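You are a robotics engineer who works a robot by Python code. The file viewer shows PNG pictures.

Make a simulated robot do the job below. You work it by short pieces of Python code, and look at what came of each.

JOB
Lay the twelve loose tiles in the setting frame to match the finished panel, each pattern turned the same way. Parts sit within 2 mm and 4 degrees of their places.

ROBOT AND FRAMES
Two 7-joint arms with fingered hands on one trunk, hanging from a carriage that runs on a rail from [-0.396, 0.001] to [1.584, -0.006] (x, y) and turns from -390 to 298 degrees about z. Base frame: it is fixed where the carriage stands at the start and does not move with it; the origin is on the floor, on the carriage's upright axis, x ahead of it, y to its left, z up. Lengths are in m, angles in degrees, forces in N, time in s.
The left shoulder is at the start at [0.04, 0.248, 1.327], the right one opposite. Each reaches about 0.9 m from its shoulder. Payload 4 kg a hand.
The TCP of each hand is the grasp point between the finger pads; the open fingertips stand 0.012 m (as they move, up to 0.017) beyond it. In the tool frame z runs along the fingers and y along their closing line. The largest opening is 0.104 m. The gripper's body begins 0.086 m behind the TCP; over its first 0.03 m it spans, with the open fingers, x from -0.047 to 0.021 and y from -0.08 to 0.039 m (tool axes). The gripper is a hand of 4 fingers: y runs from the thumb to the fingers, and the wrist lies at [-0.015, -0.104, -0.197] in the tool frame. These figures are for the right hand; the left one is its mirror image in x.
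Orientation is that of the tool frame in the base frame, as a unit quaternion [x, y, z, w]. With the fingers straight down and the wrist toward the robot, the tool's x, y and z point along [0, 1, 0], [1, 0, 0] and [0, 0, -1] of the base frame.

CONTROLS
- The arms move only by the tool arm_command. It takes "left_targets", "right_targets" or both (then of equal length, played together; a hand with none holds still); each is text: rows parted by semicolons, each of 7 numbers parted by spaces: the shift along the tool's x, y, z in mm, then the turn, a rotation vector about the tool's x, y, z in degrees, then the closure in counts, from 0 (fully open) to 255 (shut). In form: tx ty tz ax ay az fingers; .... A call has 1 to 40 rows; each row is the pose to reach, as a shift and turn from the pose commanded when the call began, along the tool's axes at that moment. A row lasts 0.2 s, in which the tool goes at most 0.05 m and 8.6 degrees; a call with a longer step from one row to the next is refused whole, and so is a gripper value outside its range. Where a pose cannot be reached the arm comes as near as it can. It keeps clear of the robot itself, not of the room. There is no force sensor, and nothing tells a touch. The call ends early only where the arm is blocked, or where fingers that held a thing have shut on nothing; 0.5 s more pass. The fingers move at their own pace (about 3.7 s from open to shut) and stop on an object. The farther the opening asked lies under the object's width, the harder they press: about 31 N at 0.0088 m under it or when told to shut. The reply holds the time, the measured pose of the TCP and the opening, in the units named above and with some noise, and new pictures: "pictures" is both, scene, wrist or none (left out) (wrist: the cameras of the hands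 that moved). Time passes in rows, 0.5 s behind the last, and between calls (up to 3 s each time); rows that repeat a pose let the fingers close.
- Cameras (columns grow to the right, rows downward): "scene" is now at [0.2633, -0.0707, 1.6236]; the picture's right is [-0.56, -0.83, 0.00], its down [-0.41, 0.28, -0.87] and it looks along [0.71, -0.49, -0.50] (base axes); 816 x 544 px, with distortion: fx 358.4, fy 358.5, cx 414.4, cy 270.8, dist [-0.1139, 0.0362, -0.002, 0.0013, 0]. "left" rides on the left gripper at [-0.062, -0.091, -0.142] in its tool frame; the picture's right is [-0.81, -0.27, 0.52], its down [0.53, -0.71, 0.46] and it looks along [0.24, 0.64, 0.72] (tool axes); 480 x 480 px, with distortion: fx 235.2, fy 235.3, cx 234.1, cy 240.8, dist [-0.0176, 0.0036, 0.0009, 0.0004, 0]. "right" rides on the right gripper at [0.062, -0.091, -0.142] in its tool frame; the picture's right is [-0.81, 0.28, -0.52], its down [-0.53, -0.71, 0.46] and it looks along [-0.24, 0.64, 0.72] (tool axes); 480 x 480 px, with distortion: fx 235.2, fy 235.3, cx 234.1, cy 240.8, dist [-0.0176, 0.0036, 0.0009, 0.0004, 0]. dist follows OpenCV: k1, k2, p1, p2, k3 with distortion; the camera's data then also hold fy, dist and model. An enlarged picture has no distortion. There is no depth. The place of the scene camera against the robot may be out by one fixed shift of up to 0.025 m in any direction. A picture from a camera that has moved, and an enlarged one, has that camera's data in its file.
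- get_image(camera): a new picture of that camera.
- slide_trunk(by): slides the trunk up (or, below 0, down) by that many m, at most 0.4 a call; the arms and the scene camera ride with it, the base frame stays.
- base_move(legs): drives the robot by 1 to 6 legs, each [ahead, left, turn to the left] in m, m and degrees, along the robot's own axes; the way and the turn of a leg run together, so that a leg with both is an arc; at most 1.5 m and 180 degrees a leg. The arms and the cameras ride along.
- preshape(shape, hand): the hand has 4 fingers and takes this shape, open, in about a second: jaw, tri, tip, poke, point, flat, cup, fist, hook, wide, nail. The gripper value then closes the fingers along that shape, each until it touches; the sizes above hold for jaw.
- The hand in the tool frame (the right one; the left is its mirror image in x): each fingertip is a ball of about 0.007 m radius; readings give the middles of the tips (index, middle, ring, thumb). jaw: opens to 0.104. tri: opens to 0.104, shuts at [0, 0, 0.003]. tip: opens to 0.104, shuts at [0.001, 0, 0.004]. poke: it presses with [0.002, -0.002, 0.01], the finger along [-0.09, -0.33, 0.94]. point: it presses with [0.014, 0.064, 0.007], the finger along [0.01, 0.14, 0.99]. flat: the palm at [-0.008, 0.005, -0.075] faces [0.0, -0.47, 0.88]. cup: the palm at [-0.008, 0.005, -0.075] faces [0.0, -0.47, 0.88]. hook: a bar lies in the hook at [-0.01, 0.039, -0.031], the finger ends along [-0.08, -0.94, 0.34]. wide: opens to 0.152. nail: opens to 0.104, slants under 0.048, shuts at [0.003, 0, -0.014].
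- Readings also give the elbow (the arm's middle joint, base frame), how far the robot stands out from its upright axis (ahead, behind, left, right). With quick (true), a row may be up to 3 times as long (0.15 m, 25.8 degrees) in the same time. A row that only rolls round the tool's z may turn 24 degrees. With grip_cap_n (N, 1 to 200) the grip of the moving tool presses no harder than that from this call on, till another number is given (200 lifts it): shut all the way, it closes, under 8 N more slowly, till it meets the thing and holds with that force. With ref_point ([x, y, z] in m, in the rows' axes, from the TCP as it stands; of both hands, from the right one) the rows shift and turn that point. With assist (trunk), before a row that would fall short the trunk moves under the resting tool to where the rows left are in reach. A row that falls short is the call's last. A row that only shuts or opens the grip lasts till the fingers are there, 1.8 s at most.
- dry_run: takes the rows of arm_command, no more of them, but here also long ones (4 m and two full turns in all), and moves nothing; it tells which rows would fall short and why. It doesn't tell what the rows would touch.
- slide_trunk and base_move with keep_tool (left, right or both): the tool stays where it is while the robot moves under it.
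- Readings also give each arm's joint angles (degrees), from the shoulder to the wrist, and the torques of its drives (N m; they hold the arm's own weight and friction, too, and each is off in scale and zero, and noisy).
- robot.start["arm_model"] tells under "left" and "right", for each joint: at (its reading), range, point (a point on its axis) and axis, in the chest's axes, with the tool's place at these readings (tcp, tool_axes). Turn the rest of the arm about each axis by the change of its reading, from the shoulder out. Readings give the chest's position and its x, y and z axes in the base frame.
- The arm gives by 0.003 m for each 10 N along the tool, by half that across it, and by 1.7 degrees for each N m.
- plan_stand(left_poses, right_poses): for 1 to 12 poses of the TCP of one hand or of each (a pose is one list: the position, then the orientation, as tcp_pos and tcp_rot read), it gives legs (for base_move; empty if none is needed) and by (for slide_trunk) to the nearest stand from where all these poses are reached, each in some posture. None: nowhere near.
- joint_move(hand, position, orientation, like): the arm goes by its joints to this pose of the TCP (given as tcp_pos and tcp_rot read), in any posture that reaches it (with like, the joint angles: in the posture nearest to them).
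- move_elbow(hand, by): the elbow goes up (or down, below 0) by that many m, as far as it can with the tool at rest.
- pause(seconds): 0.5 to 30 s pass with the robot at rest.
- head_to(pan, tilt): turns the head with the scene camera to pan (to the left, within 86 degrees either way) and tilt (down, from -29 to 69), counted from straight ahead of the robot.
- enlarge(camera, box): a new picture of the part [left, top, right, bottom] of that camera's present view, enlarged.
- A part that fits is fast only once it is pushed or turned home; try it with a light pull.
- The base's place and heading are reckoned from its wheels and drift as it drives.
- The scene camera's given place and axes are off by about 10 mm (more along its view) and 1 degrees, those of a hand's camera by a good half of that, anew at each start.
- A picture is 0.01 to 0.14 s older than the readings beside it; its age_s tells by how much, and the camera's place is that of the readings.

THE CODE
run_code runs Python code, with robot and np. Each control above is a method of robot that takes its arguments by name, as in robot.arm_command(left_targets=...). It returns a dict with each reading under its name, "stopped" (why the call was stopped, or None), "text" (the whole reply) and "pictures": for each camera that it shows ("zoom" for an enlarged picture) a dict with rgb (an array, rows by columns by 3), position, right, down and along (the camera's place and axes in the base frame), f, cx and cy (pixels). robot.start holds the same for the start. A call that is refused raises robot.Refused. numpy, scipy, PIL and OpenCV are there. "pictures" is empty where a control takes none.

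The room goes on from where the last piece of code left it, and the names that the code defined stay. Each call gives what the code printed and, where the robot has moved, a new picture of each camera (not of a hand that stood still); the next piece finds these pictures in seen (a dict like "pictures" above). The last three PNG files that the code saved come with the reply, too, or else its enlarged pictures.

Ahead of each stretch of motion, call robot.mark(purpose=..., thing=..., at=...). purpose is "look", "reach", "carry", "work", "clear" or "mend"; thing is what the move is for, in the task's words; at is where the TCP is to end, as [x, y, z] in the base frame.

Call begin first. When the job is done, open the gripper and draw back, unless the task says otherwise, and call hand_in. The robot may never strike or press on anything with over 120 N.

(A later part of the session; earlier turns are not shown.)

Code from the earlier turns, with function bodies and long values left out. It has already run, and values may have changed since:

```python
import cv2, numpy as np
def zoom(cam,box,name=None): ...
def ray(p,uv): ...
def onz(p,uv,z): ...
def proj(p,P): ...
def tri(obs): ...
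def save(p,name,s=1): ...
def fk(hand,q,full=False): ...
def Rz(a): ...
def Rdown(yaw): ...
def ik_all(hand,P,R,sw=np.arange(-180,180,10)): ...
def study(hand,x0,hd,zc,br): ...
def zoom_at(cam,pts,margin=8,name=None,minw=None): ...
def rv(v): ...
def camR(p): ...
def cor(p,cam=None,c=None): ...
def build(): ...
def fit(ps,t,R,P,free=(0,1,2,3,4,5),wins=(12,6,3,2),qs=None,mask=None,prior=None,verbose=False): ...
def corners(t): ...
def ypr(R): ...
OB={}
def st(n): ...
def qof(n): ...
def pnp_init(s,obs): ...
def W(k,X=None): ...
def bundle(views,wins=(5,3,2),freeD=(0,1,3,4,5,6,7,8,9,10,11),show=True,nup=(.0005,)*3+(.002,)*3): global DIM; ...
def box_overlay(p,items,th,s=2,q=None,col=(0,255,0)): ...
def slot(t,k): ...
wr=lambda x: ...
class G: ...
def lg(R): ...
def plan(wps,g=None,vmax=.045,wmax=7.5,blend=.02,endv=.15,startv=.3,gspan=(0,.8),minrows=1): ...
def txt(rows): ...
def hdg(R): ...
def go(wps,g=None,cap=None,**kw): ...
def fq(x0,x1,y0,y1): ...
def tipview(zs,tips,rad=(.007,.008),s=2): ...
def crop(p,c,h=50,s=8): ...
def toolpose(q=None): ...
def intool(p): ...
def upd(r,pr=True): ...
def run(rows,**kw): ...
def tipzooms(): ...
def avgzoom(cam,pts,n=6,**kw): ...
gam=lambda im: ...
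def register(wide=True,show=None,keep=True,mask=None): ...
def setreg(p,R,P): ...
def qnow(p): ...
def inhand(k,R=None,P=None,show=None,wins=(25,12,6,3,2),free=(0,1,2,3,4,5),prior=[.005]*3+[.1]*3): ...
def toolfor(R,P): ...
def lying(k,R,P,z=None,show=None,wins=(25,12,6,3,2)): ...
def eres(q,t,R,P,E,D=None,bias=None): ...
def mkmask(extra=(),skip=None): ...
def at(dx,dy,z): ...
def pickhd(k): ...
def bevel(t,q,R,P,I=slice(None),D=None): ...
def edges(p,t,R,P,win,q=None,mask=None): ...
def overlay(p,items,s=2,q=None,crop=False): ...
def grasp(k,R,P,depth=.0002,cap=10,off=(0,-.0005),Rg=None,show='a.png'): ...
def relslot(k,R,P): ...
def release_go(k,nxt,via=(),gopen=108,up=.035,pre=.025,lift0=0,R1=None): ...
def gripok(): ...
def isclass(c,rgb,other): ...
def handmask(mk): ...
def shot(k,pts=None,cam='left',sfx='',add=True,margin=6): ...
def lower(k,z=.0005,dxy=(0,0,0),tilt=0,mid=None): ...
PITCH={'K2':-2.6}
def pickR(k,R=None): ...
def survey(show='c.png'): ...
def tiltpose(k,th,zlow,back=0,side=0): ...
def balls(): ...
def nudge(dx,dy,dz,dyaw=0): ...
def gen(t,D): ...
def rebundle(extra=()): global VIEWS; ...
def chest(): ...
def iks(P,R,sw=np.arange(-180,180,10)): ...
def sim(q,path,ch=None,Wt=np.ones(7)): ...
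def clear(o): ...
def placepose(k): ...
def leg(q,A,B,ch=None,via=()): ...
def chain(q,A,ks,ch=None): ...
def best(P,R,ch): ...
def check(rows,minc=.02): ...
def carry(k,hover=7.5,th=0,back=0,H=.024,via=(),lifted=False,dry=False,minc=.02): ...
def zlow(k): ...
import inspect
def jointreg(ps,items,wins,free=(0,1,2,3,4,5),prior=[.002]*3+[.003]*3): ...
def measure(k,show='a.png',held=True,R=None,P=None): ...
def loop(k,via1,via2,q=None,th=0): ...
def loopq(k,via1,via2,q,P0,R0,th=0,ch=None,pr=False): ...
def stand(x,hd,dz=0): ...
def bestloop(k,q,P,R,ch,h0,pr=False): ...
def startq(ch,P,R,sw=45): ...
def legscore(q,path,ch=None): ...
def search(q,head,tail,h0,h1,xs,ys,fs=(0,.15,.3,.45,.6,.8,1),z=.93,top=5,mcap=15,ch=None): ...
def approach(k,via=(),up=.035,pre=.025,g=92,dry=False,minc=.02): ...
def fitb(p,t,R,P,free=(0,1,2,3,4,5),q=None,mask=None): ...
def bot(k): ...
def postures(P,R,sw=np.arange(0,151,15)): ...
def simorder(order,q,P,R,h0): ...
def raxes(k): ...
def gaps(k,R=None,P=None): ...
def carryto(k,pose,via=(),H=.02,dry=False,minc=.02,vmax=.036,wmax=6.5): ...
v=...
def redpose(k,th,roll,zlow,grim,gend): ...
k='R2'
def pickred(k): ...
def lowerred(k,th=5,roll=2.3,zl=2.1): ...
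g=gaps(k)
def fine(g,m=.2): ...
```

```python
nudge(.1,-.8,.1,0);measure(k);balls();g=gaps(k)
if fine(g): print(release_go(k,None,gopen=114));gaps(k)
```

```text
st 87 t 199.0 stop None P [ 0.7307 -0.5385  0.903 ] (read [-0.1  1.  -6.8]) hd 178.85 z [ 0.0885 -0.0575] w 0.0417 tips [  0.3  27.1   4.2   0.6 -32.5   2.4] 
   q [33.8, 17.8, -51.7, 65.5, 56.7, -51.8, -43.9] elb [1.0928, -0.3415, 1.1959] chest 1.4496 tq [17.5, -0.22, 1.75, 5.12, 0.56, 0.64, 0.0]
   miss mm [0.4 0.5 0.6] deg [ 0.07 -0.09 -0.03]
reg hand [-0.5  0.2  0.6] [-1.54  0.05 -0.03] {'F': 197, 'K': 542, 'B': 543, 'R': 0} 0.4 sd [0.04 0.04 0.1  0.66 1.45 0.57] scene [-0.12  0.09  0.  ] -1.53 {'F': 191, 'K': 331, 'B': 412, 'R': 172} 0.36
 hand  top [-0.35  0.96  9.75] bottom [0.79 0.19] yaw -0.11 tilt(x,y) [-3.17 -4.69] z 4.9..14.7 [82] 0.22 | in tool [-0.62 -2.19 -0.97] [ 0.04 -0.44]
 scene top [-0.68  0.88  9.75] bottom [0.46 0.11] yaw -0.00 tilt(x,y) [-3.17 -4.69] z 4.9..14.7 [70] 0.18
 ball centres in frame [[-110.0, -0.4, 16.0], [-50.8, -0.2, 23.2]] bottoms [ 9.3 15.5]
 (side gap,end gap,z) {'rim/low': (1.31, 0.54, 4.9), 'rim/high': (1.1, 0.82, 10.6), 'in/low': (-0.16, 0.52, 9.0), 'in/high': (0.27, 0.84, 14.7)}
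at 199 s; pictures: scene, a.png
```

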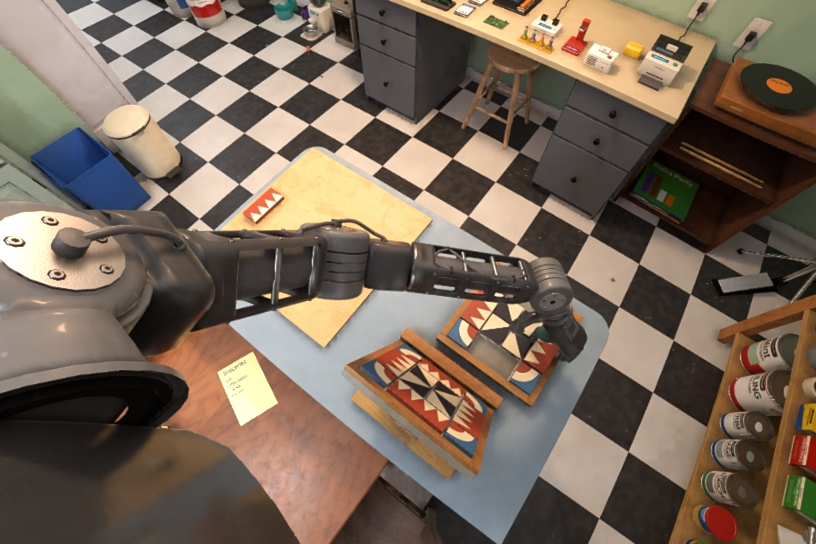

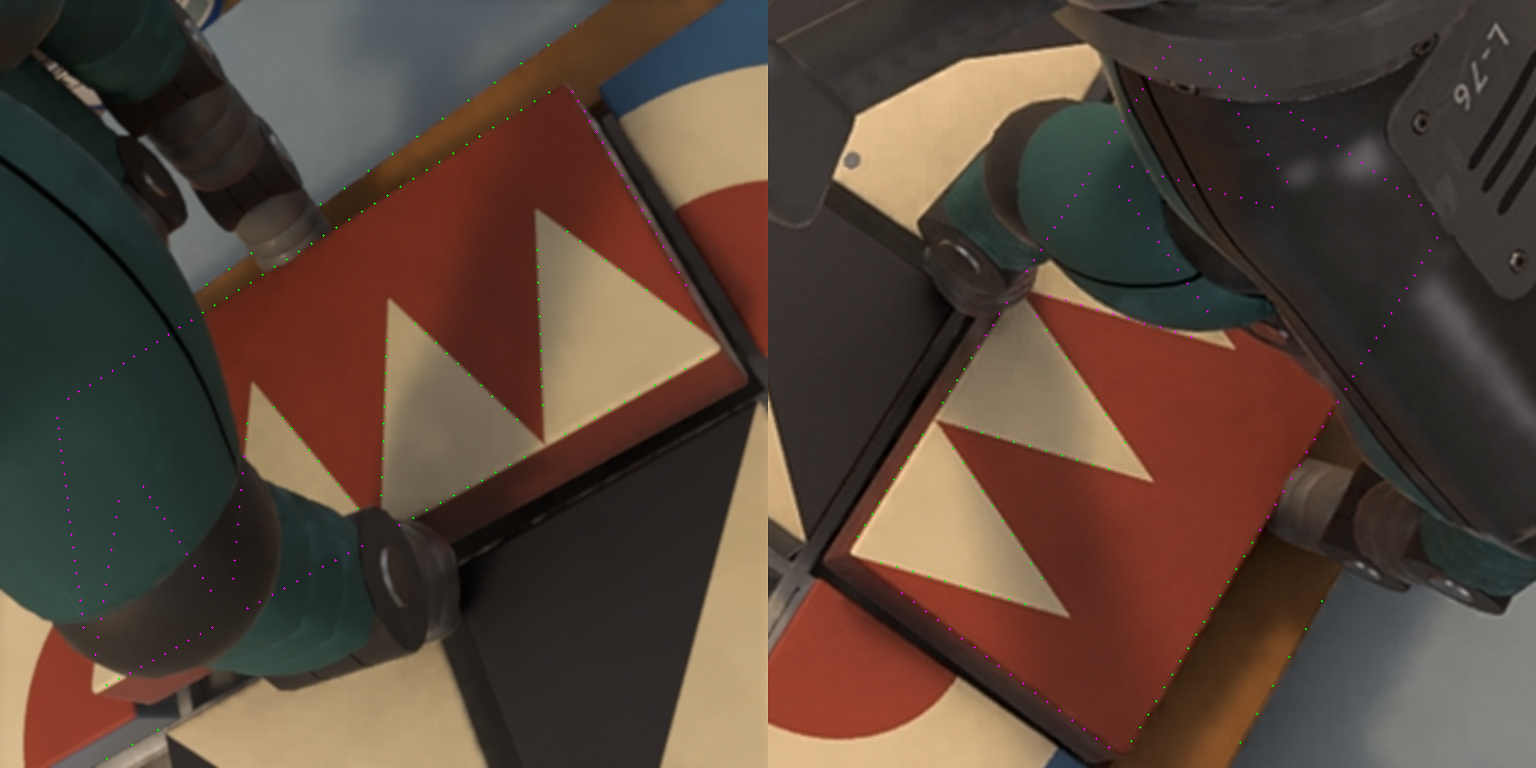

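```python
nudge(-1.1,-.1,0,0);measure(k);balls();g=gaps(k)
if fine(g): print(release_go(k,None,gopen=114));gaps(k)
```

```text
st 88 t 199.5 stop None P [ 0.7282 -0.5391  0.9021] (read [ 1.2  1.2 -4.2]) hd 178.83 z [ 0.0894 -0.057 ] w 0.0417 tips [  0.3  27.1   4.2   0.6 -32.5   2.4] 
   q [34.0, 17.6, -51.7, 65.2, 56.7, -51.8, -44.0] elb [1.091, -0.34, 1.1995] chest 1.4496 tq [17.63, -0.5, 2.1, 5.2, 0.51, 0.58, 0.07]
   miss mm [-1.9 -0.3 -0.4] deg [ 0.08 -0.09 -0.04]
reg hand [-1.6  0.4 -0.5] [-1.55  0.1  -0.08] {'F': 193, 'K': 565, 'B': 543, 'R': 0} 0.47 sd [0.04 0.04 0.1  0.66 1.47 0.57] scene [-0.16 -0.12  0.  ] -1.51 {'F': 189, 'K': 343, 'B': 409, 'R': 169} 0.33
 hand  top [-1.58  0.24  9.93] bottom [-0.4  -0.53] yaw -0.34 tilt(x,y) [-3.17 -4.83] z 5.0..15.0 [82] 0.21 | in tool [-0.67 -2.26 -0.96] [ 0.05 -0.33]
 scene top [-1.89  0.16  9.93] bottom [-0.71 -0.61] yaw -0.21 tilt(x,y) [-3.17 -4.83] z 5.0..15.0 [70] 0.19
 ball centres in frame [[-111.3, -1.2, 16.2], [-52.1, -1.0, 23.4]] bottoms [ 9.5 15.7]
 (side gap,end gap,z) {'rim/low': (0.36, 1.17, 5.0), 'rim/high': (-0.29, 0.2, 10.8), 'in/low': (0.82, 1.34, 9.2), 'in/high': (1.67, 0.02, 15.0)}
at 200 s; pictures: scene, a.png
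```

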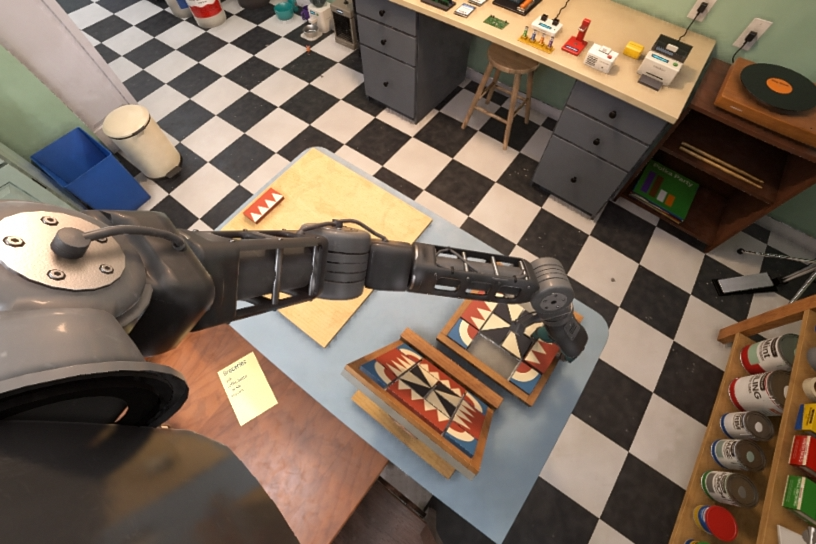

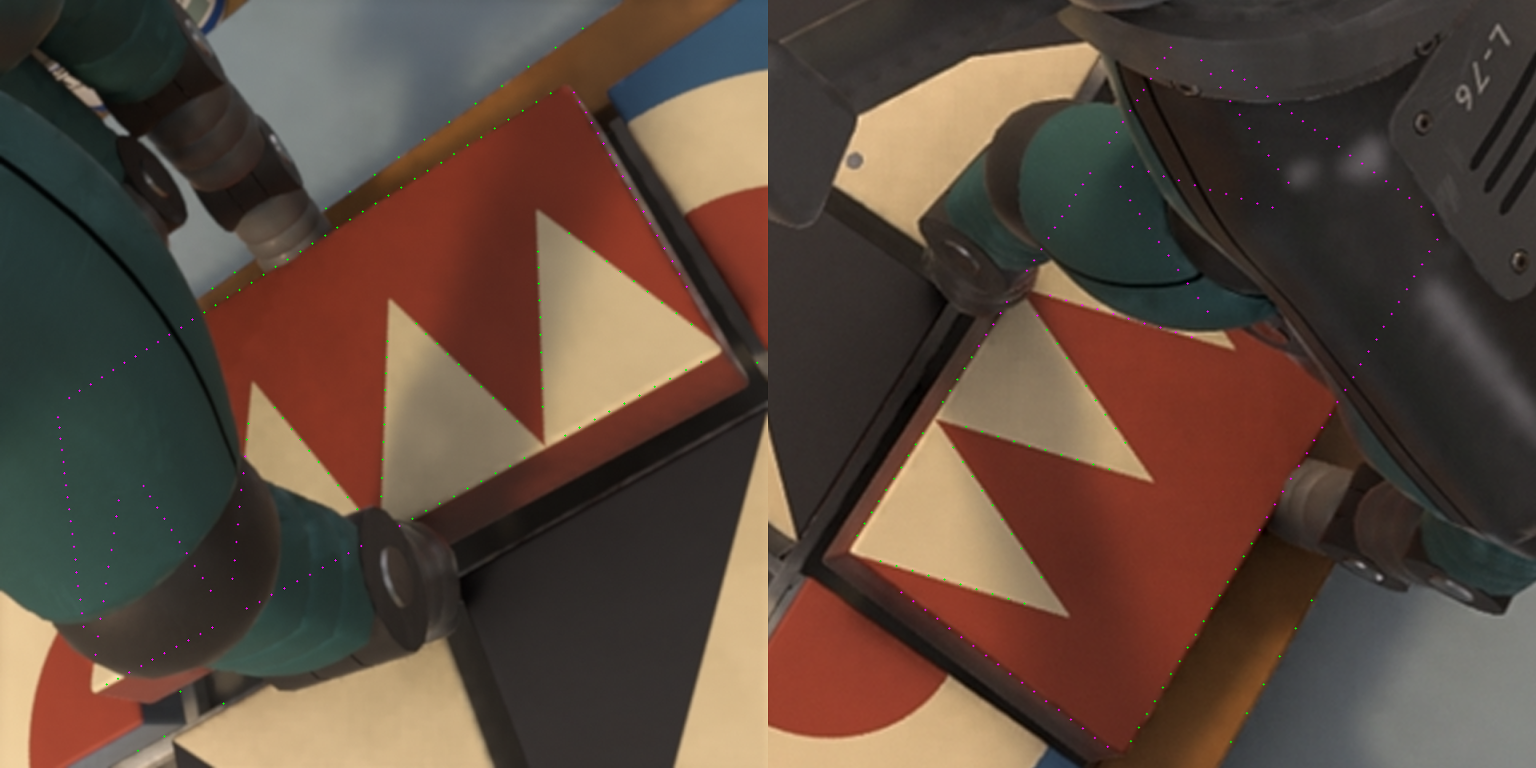

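```python
nudge(.05,.75,0,.15);measure(k);balls();g=gaps(k)
def fine(g,m=.2): return min(g['in/low'][0],g['in/high'][0])>.3 and min(g['rim/high'][1],g['in/high'][1])>.2 and g['rim/high'][0]>-.35 and min(g['rim/low'][1],g['in/low'][1])>(.3 if g['rim/low'][2]>3 else .1) and g['rim/low'][2]<5.5
if fine(g): print(release_go(k,None,gopen=114));gaps(k)
```

```text
st 89 t 199.9 stop None P [ 0.7282 -0.5392  0.9019] (read [ 1.2  1.2 -4.2]) hd 178.82 z [ 0.0895 -0.0577] w 0.0417 tips [  0.3  27.1   4.2   0.6 -32.5   2.4] 
   q [34.0, 17.6, -51.7, 65.1, 56.7, -51.8, -44.0] elb [1.0884, -0.3402, 1.2007] chest 1.4496 tq [16.61, -0.32, 2.11, 5.35, 0.61, 0.66, 0.01]
   miss mm [-1.7 -0.5 -0.7] deg [ 0.06 -0.08 -0.19]
reg hand [-1.7  0.4 -0.6] [-1.55  0.08 -0.09] {'F': 195, 'K': 556, 'B': 541, 'R': 0} 0.43 sd [0.04 0.04 0.1  0.66 1.47 0.57] scene [-0.14  0.04  0.  ] -1.51 {'F': 186, 'K': 338, 'B': 408, 'R': 169} 0.34
 hand  top [-1.56  0.15  9.9 ] bottom [-0.4  -0.58] yaw -0.30 tilt(x,y) [-2.97 -4.79] z 5.2..14.7 [82] 0.19 | in tool [-0.66 -2.24 -0.98] [ 0.28 -0.36]
 scene top [-1.85  0.08  9.9 ] bottom [-0.69 -0.64] yaw -0.16 tilt(x,y) [-2.96 -4.79] z 5.2..14.7 [70] 0.21
 ball centres in frame [[-111.3, -1.3, 16.2], [-52.1, -1.1, 23.3]] bottoms [ 9.5 15.6]
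 (side gap,end gap,z) {'rim/low': (0.34, 1.2, 5.2), 'rim/high': (-0.24, 0.14, 10.6), 'in/low': (0.84, 1.36, 9.4), 'in/high': (1.62, -0.02, 14.7)}
at 200 s; pictures: scene, a.png
```

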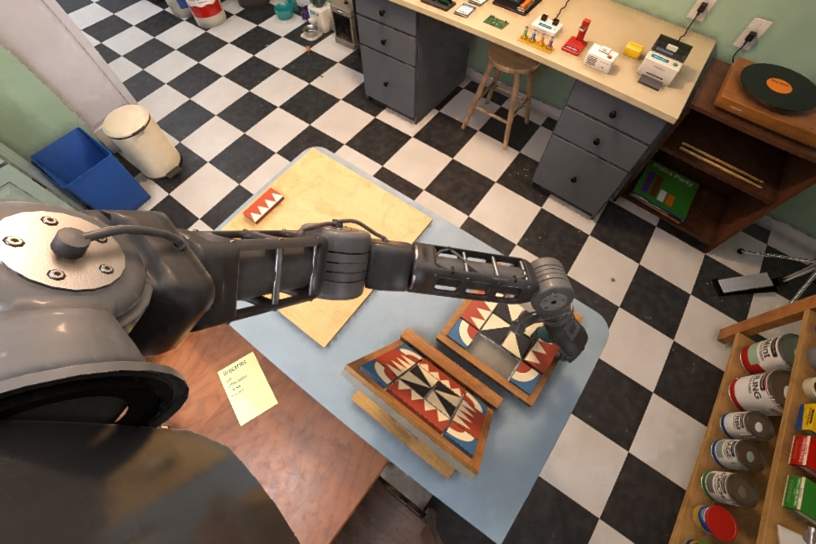

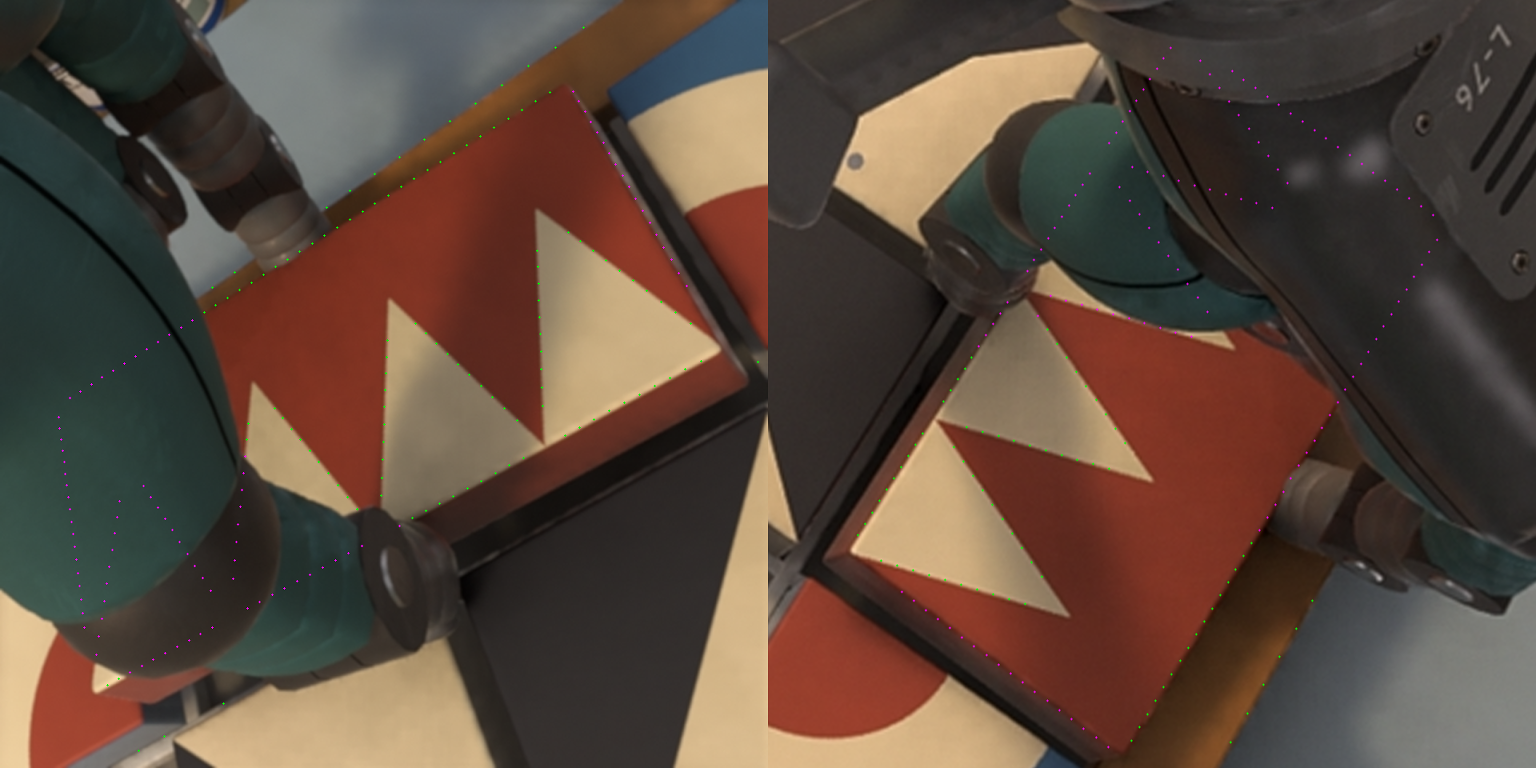

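```python
nudge(0,.55,-.1,0);measure(k);balls();g=gaps(k)
if fine(g): print(release_go(k,None,gopen=114));gaps(k)
```

```text
st 90 t 200.4 stop None P [ 0.7294 -0.5378  0.9022] (read [-0.1  0.8 -5.6]) hd 178.79 z [ 0.0882 -0.0582] w 0.0417 tips [  0.3  27.1   4.2   0.6 -32.5   2.4] 
   q [33.9, 17.6, -51.8, 65.3, 56.5, -51.7, -43.8] elb [1.0901, -0.3384, 1.1966] chest 1.4496 tq [15.89, -1.34, 1.35, 6.03, 0.79, 0.56, 0.15]
   miss mm [-0.5  1.2 -0.4] deg [ 0.05 -0.01 -0.06]
reg hand [-0.3  0.7 -0.2] [-1.6   0.11 -0.01] {'F': 196, 'K': 545, 'B': 550, 'R': 0} 0.39 sd [0.04 0.04 0.1  0.66 1.44 0.56] scene [-0.11  0.08  0.  ] -1.53 {'F': 180, 'K': 334, 'B': 409, 'R': 166} 0.36
 hand  top [-1.57  0.98  9.65] bottom [-0.39  0.12] yaw -0.35 tilt(x,y) [-3.51 -4.85] z 4.5..15.0 [82] 0.23 | in tool [-0.55 -2.48 -0.97] [-0.21 -0.31]
 scene top [-1.95  0.78  9.65] bottom [-0.77 -0.08] yaw -0.27 tilt(x,y) [-3.5  -4.85] z 4.5..15.0 [70] 0.19
 ball centres in frame [[-111.5, -0.4, 15.9], [-52.3, -0.2, 23.0]] bottoms [ 9.2 15.3]
 (side gap,end gap,z) {'rim/low': (0.31, 0.59, 4.4), 'rim/high': (-0.34, 0.81, 10.8), 'in/low': (0.82, 0.77, 8.7), 'in/high': (1.72, 0.63, 15.0)}
st 91 t 201.7 stop None P [ 0.7285 -0.5375  0.9024] (read [-0.1  1.3 -5.5]) hd 178.83 z [ 0.0885 -0.058 ] w 0.0601 tips [  0.1  36.4   4.2   0.2 -36.9   2.6] 
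   q [33.9, 17.6, -51.8, 65.3, 56.4, -51.7, -43.7] elb [1.0898, -0.3415, 1.1956] chest 1.4496 tq [16.77, 0.6, 1.83, 5.2, 0.48, 0.43, 0.04]
   miss mm [-1.2  1.1 -0. ] deg [ 0.13 -0.03 -0.04]
reg hand [-0.2  0.3  0. ] [-1.54  0.08 -0.04] {'F': 198, 'K': 580, 'B': 559, 'R': 0} 0.48 sd [0.04 0.04 0.1  0.65 1.44 0.55] scene [-0.1 -0.   0. ] -1.5 {'F': 191, 'K': 334, 'B': 409, 'R': 171} 0.35
 hand  top [ 0.46  0.22 -0.12] bottom [0.64 0.22] yaw -0.17 tilt(x,y) [-0.   -0.73] z -0.4..0.2 [85] 0.4 | in tool [ 0.43 -4.61  9.09] [ 3.28 -4.38]
 scene top [ 0.15  0.11 -0.12] bottom [0.32 0.11] yaw 0.04 tilt(x,y) [-0.   -0.73] z -0.4..0.2 [74] 0.23
True
 (side gap,end gap,z) {'rim/low': (1.14, 0.36, -0.4), 'rim/high': (0.83, 0.84, -0.4), 'in/low': (-0.03, 0.51, 0.2), 'in/high': (0.28, 0.69, 0.2)}
at 202 s; pictures: scene, left, a.png, b.png
```

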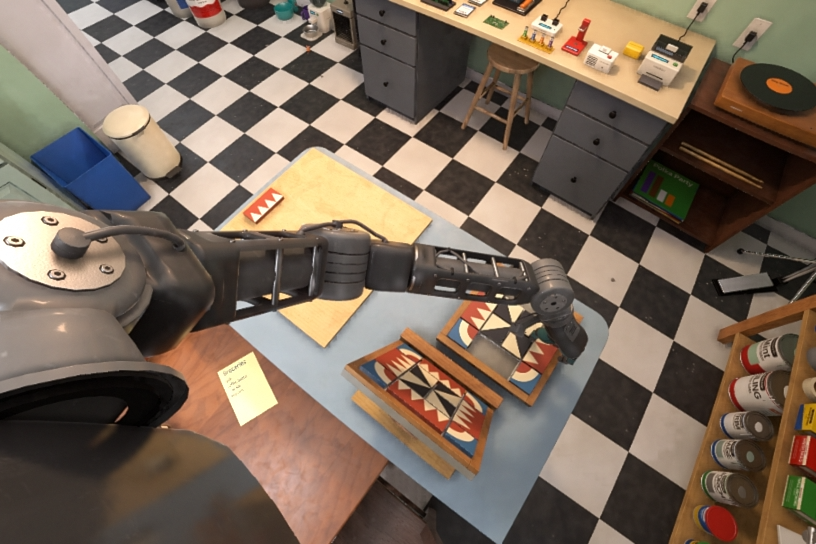

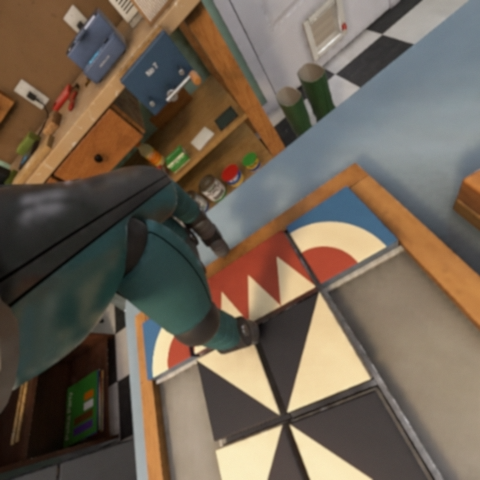

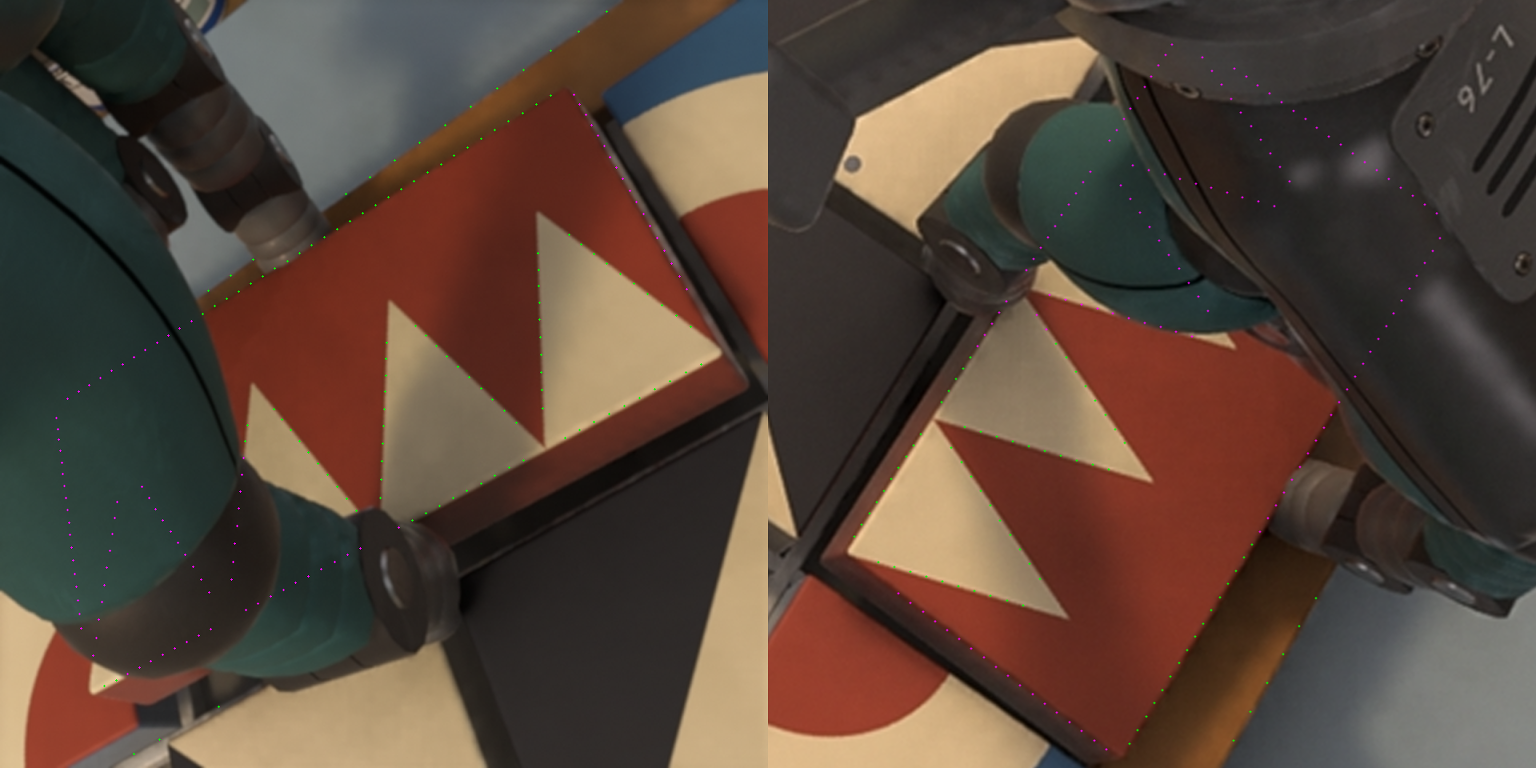

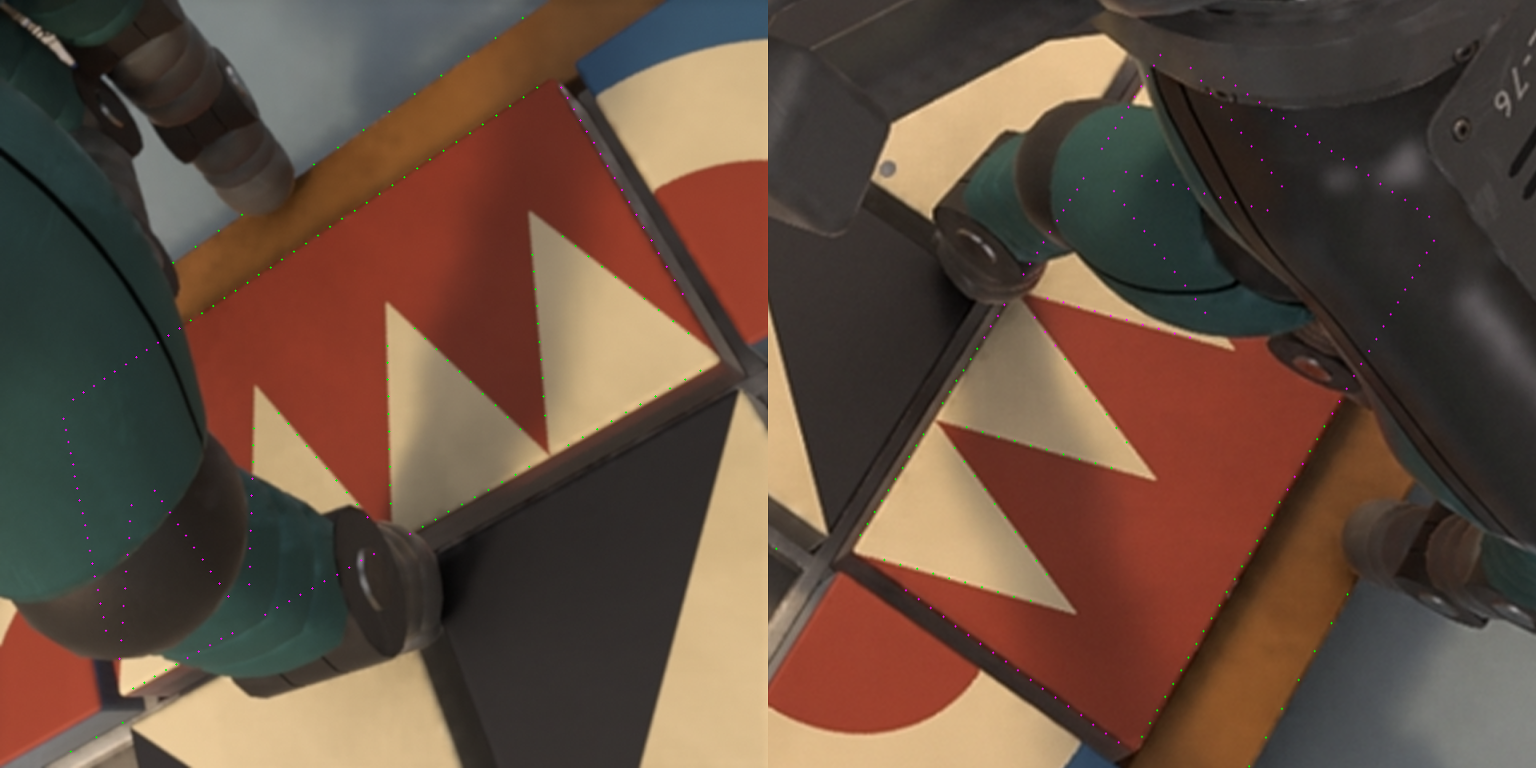

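```python
k='R1';PITCH[k]=0.2;q0=G.r['left_joint angles'];Rg=pickR(k);Pk=OB[k][1]
r1=search(q0,[(G.P,G.R),(G.P+[0,0,.03],G.R)],[(Pk+[0,0,.035],Rg),(Pk,Rg)],-182,0,(1.05,1.12,1.2),(-.5,-.54),fs=(.3,.4,.5,.6,.7),top=3)
G.hR=Rg.T@OB[k][0];G.hP=np.array([0,-.0015,.001]);Pe,Re=toolfor(*redpose(k,5,5.2,1.3,0,0))
r2=search(r1[0][2]['q'],[(Pk,Rg),(Pk+[0,0,.035],Rg)],[(Pe+[0,0,.03],Re),(Pe,Re)],0,-91,(1.05,1.12,1.2),(-.5,-.54),fs=(0,.2,.35,.5,.7),top=3)
v=r1[0][1];approach(k,via=[([v[0],v[1],.935],Rdown(v[2]))],up=.03,dry=True)
```

```text
3.9 (1.12, -0.54, -73) {'m': 33.4, 'j': 1, 'q6': -50, 'q2': 38, 'cl': (0.096, 'upper'), 'L': 0.858, 'tv': 508, 'q': array([-25.,  29.,  37.,  77.,   1., -68.,  85.])}
3.9 (1.2, -0.54, -55) {'m': 35.4, 'j': 4, 'q6': -50, 'q2': 39, 'cl': (0.096, 'upper'), 'L': 0.861, 'tv': 504, 'q': array([-25.,  29.,  36.,  77.,   1., -68.,  85.])}
3.9 (1.05, -0.54, -73) {'m': 34.1, 'j': 4, 'q6': -51, 'q2': 34, 'cl': (0.078, 'fore'), 'L': 0.857, 'tv': 512, 'q': array([-25.,  29.,  37.,  77.,   1., -68.,  85.])}
3.8 (1.2, -0.54, 0) {'m': 14.5, 'j': 6, 'q6': -66, 'q2': 29, 'cl': (0.034, 'upper'), 'L': 0.789, 'tv': 377, 'q': array([ 26.,   8., -32.,  65.,  -8., -66.,  51.])}
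3.3 (1.2, -0.5, 0) {'m': 13.7, 'j': 6, 'q6': -66, 'q2': 29, 'cl': (0.033, 'upper'), 'L': 0.79, 'tv': 393, 'q': array([ 26.,   8., -32.,  65.,  -8., -66.,  51.])}
2.8 (1.2, -0.54, -18) {'m': 24.1, 'j': 6, 'q6': -66, 'q2': 29, 'cl': (0.031, 'upper'), 'L': 0.789, 'tv': 336, 'q': array([ 25.,   7., -31.,  65.,  -9., -66.,  51.])}
sim q [  -4.   89.  -62.   82.   49.  -45. -217.] margin -45 j7 max q6 -12 max q2 89 clear (0.1, 'upper') elb [ 1.39 -0.27  1.43] rows 74
Traceback (most recent call last):
  File "code129", line 5, in <module>
    v=r1[0][1];approach(k,via=[([v[0],v[1],.935],Rdown(v[2]))],up=.03,dry=True)
               ~~~~~~~~^^^^^^^^^^^^^^^^^^^^^^^^^^^^^^^^^^^^^^^^^^^^^^^^^^^^^^^^
  File "code96", line 4, in approach
    if not check(rows,minc) or dry: return False
           ~~~~~^^^^^^^^^^^
  File "code69", line 13, in check
    d=robot.dry_run(left_targets=txt(rows))['text']
      ~~~~~~~~~~~~~^^^^^^^^^^^^^^^^^^^^^^^^
Refused: the rows must be a list of 1 to 40 entries
at 202 s; pictures: none, as the robot has not moved
```

```python
def unwrap(V):
    out=[];p=np.zeros(3)
    for v in V:
        n=np.linalg.norm(v)
        if n>1e-6:
            w=v-v/n*2*np.pi
            if np.linalg.norm(w-p)<np.linalg.norm(v-p): v=w
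        out.append(v);p=v
    return out
src=inspect.getsource(plan).replace("X=np.c_[Ps,Qs]","X=np.c_[Ps,unwrap(Qs)]");assert 'unwrap' in src;exec(src,globals())
_txt=txt
def txt(rows):
    V=unwrap([lg(G.R.T@r[1]) for r in rows]);out=[]
    for s,v in zip(_txt(rows).split(';'),V):
        a=s.split();a[3:6]=['%.3f'%x for x in np.degrees(v)];out.append(' '.join(a))
    return '; '.join(out)
rows=plan([(G.P+[0,0,.03],G.R),([1.12,-.53,.935],Rdown(-85)),(Pk+[0,0,.037],Rg),(Pk+[0,0,.025],Rg)],g=92,gspan=(.2,.5),blend=.01,startv=.2)
print(txt(rows).replace('; ','\n'));print(_txt(rows)[:150])
approach(k,via=[([1.12,-.53,.935],Rdown(-85))],up=.03,dry=True)
```

```text
0.91 -1.72 -16.01 -0.001 -0.005 -0.071 114
0.98 -19.22 -28.48 -0.046 -0.288 -4.084 114
-0.30 -47.98 -26.19 -0.126 -0.788 -11.181 114
-1.62 -77.38 -23.83 -0.208 -1.300 -18.436 114
-2.93 -106.77 -21.47 -0.290 -1.811 -25.690 114
-4.24 -136.17 -19.11 -0.372 -2.322 -32.944 113
-5.55 -165.56 -16.75 -0.454 -2.834 -40.199 110
-6.87 -194.96 -14.39 -0.536 -3.345 -47.453 108
-8.18 -224.35 -12.03 -0.618 -3.856 -54.707 105
-9.49 -253.75 -9.67 -0.700 -4.368 -61.962 102
-10.80 -283.14 -7.31 -0.782 -4.879 -69.216 100
-12.12 -312.54 -4.95 -0.864 -5.390 -76.470 97
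-13.43 -341.93 -2.58 -0.946 -5.902 -83.725 95
-14.74 -371.33 -0.22 -1.028 -6.413 -90.979 92
-18.05 -401.83 2.41 -0.964 -6.837 -98.237 92
-26.05 -434.91 5.70 -0.545 -7.048 -105.495 92
-34.13 -468.03 8.99 -0.102 -7.244 -112.751 92
-42.21 -501.15 12.29 0.363 -7.428 -120.007 92
-50.29 -534.26 15.58 0.848 -7.598 -127.262 92
-58.36 -567.37 18.87 1.357 -7.755 -134.515 92
-66.44 -600.48 22.17 1.891 -7.897 -141.767 92
-74.52 -633.59 25.46 2.451 -8.023 -149.017 92
-82.59 -666.69 28.75 3.039 -8.131 -156.265 92
-90.67 -699.79 32.05 3.657 -8.222 -163.511 92
-98.49 -731.85 35.24 4.288 -8.290 -170.529 92
-104.59 -756.87 37.73 4.804 -8.329 -176.003 92
-108.86 -773.68 41.45 5.167 -8.348 -179.721 92
-110.71 -778.04 51.87 5.280 -8.353 -180.870 92
0.91 -1.72 -16.01 -0.001 -0.005 -0.071 114; 0.98 -19.22 -28.48 -0.046 -0.288 -4.084 114; -0.30 -47.98 -26.19 -0.126 -0.788 -11.181 114; -1.62 -77.38 -
sim q [-27.  30.  38.  82.   2. -72.  84.] margin 30 j1 max q6 -49 max q2 43 clear (0.1, 'upper') elb [ 1.3  -0.11  1.2 ] rows 28
at 202 s; pictures: scene
```

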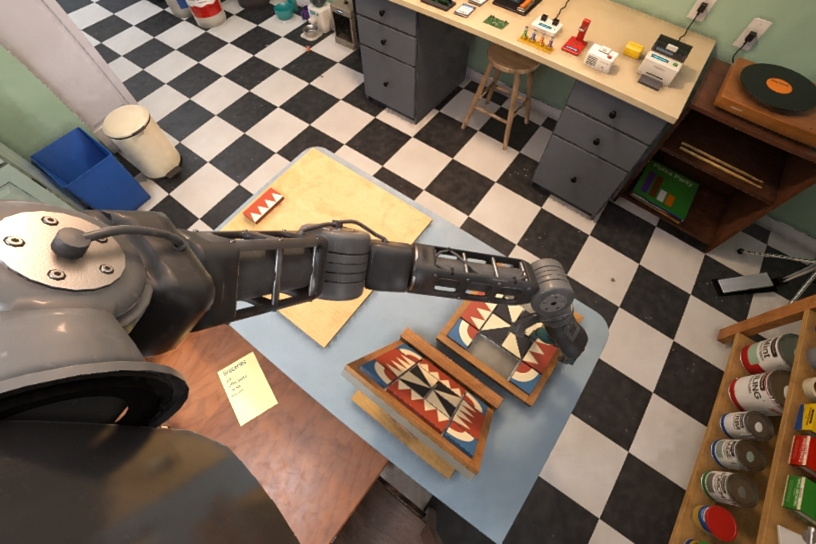

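```python
ok=approach(k,via=[([1.12,-.53,.935],Rdown(-85))],up=.03,pre=.02);print(ok)
survey('c.png')
```

```text
sim q [-27.  30.  38.  81.   2. -71.  84.] margin 30 j1 max q6 -49 max q2 43 clear (0.1, 'upper') elb [ 1.3  -0.11  1.2 ] rows 28
st 92 t 207.7 stop None P [ 1.5121 -0.441   0.9084] (read [-1.3  0.5 -5.1]) hd 0.24 z [-0.0085  0.0003] w 0.0697 tips [  0.   40.9   4.    0.8 -41.3   2.7] 
   q [-27.8, 29.6, 38.3, 81.7, 3.0, -71.3, 84.9] elb [1.3006, -0.1062, 1.1961] chest 1.4506 tq [1.38, 13.6, 1.86, 4.83, -0.57, 0.02, 0.06]
   miss mm [ 1.2  4.8 -0.5] deg [0.02 0.29 0.39]
tile R1 [ 1.5113 -0.4454  0.8883] [-90.28   0.     0.  ] [115] 0.1 sd [0.11 0.06 0.18 1.49] | in tool [-4.42 -0.59 20.12] normal deg [ 0.02 -0.49] yaw 0.52
True
frame [-0.12 -0.04  0.  ] -1.48 0.45
K4 top [0.2  0.34 0.  ] bottom  yaw -0.07 [100] 0.2 | free: dz -2.8 tilt [-0.3 -0.3]
K1 top [-0.12  0.43  0.  ] bott yaw -0.08 [96] 0.15 | free: dz 2.3 tilt [ 0.6 -0.2]
K3 top [ 0.27 -0.5   0.  ] bott yaw -0.08 [105] 0.58 | free: dz 11.6 tilt [1.7 0.1]
K2 top [ 0.04 -0.04  0.  ] bott yaw -0.01 [79] 0.48 | free: dz 9.7 tilt [ 2.6 -0.7]
B2 top [-0.44 -0.69  0.  ] bott yaw -0.18 [138] 0.33 | free: dz -3.5 tilt [-0.5  0. ]
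B1 top [ 0.5 -0.5  0. ] bottom  yaw -0.13 [138] 0.29 | free: dz -2.3 tilt [-0.2 -0.3]
B4 top [0.41 0.43 0.  ] bottom  yaw -0.01 [137] 0.23 | free: dz -2.6 tilt [-0.1 -0.1]
B3 top [-0.09 -0.58  0.  ] bott yaw -0.05 [138] 0.13 | free: dz 0.2 tilt [ 0.  -0.3]
R4 top [-0.05  0.24  0.  ] bott yaw -0.14 [178] 0.17 | free: dz -2.4 tilt [-0.4  0.1]
R2 top [0.18 0.26 0.  ] bottom  yaw -0.16 [178] 0.35 | free: dz -3.7 tilt [-0.6 -0.5]
at 208 s; pictures: scene, left, a.png, c.png
```

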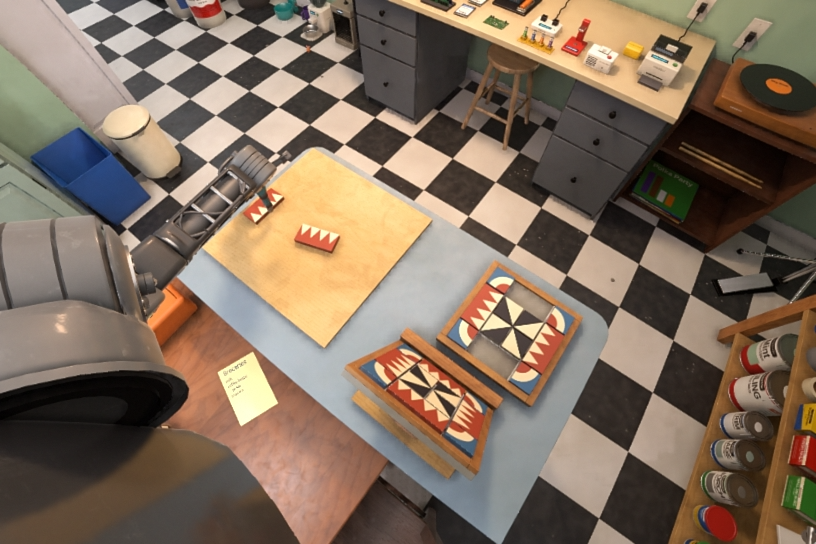

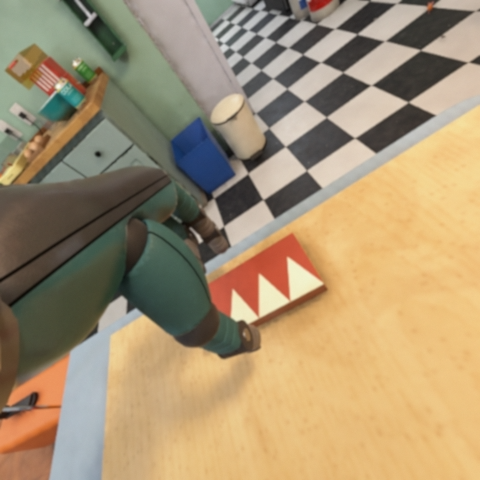

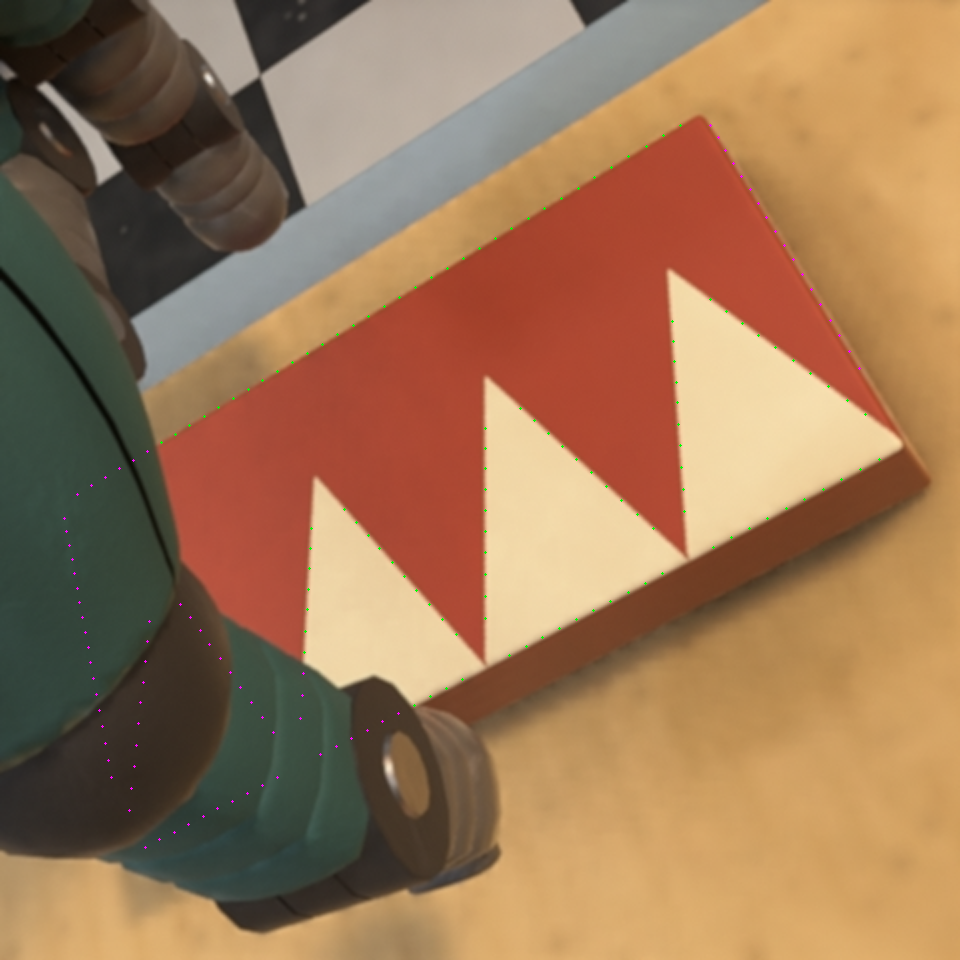

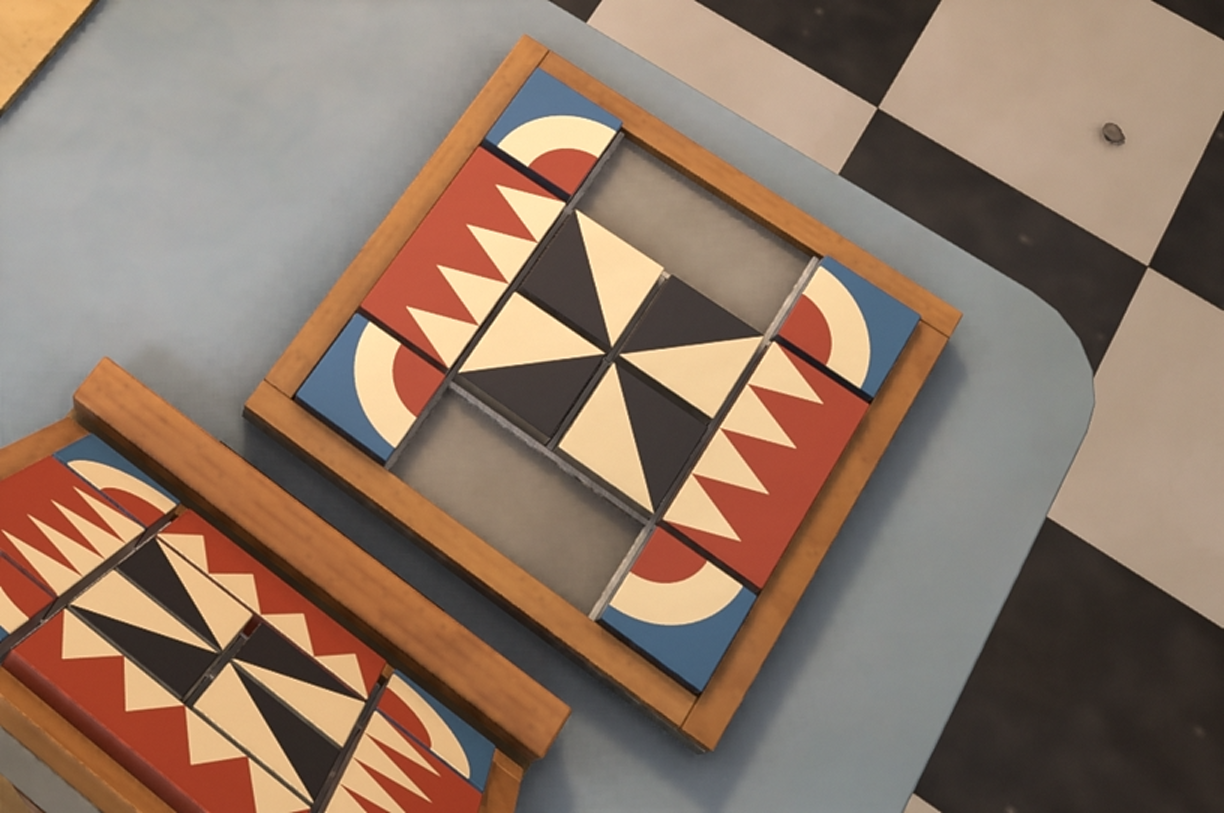

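```python
def pickred(k,depth=-.0004):
    grasp(k,G.tR,G.tP,depth=depth,off=(0,-.0015),show='b.png')
    return gripok() and G.hP[2]<.0016
if pickred(k):
    for v in (([1.2,-.52,.935],-10),([1.2,-.52,.935],-25)):
        carryto(k,redpose(k,5,5.2,10,1.2,1.0),via=[(G.P+[0,0,.037],G.R),(v[0],Rdown(v[1]))],dry=True)
    Pe,Re=toolfor(*redpose(k,5,5.2,1.3,0,0));print(((G.tips@Re.T+Pe-OB['F'][1])@OB['F'][0]*1000).round(1))
```

```text
st 93 t 211.4 stop None P [ 1.513  -0.4464  0.8879] (read [-0.9  2.2 -4.4]) hd -0.32 z [0.0009 0.0022] w 0.0435 tips [  0.3  24.7   4.5   0.3 -34.    2.9] 
   q [-25.2, 29.9, 36.1, 76.9, 1.2, -68.4, 85.5] elb [1.2936, -0.1169, 1.1938] chest 1.4505 tq [1.93, 14.49, 2.71, 4.71, -0.67, 0.11, 0.1]
   miss mm [ 0.1 -1.  -0.7] deg [ 0.12 -0.25 -0.04]
tile R1 [ 1.5089 -0.4455  0.8883] [-89.9   -0.2   -0.13] [100] 0.37 sd [0.15 0.11 0.24 5.7  3.9  3.13] | in tool [ 0.9  -4.04 -0.33] normal deg [ 0.32 -0.08] yaw -0.43
last rows [[29.5, 8.1, 20.4], [8.0, 2.2, 19.8], [0.1, 0.0, 7.9], [0.0, 0.0, 2.6], [0.0, 0.0, -0.0]]
sim q [ 26.   8. -32.  66.  -8. -67.  51.] margin 19 j6 max q6 -67 max q2 30 clear (0.041, 'upper') elb [ 1.06 -0.3   1.18] rows 27
last rows [[31.4, 8.7, 20.4], [7.9, 2.2, 19.6], [0.1, 0.0, 7.7], [0.0, 0.0, 2.6], [0.0, 0.0, -0.0]]
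sim q [ 26.   8. -31.  66.  -9. -67.  50.] margin 27 j6 max q6 -67 max q2 30 clear (0.039, 'upper') elb [ 1.06 -0.3   1.18] rows 26
[[  -2.2 -111.    14.7]
 [  -1.9  -52.6   21.5]]
at 211 s; pictures: scene, left, b.png
```

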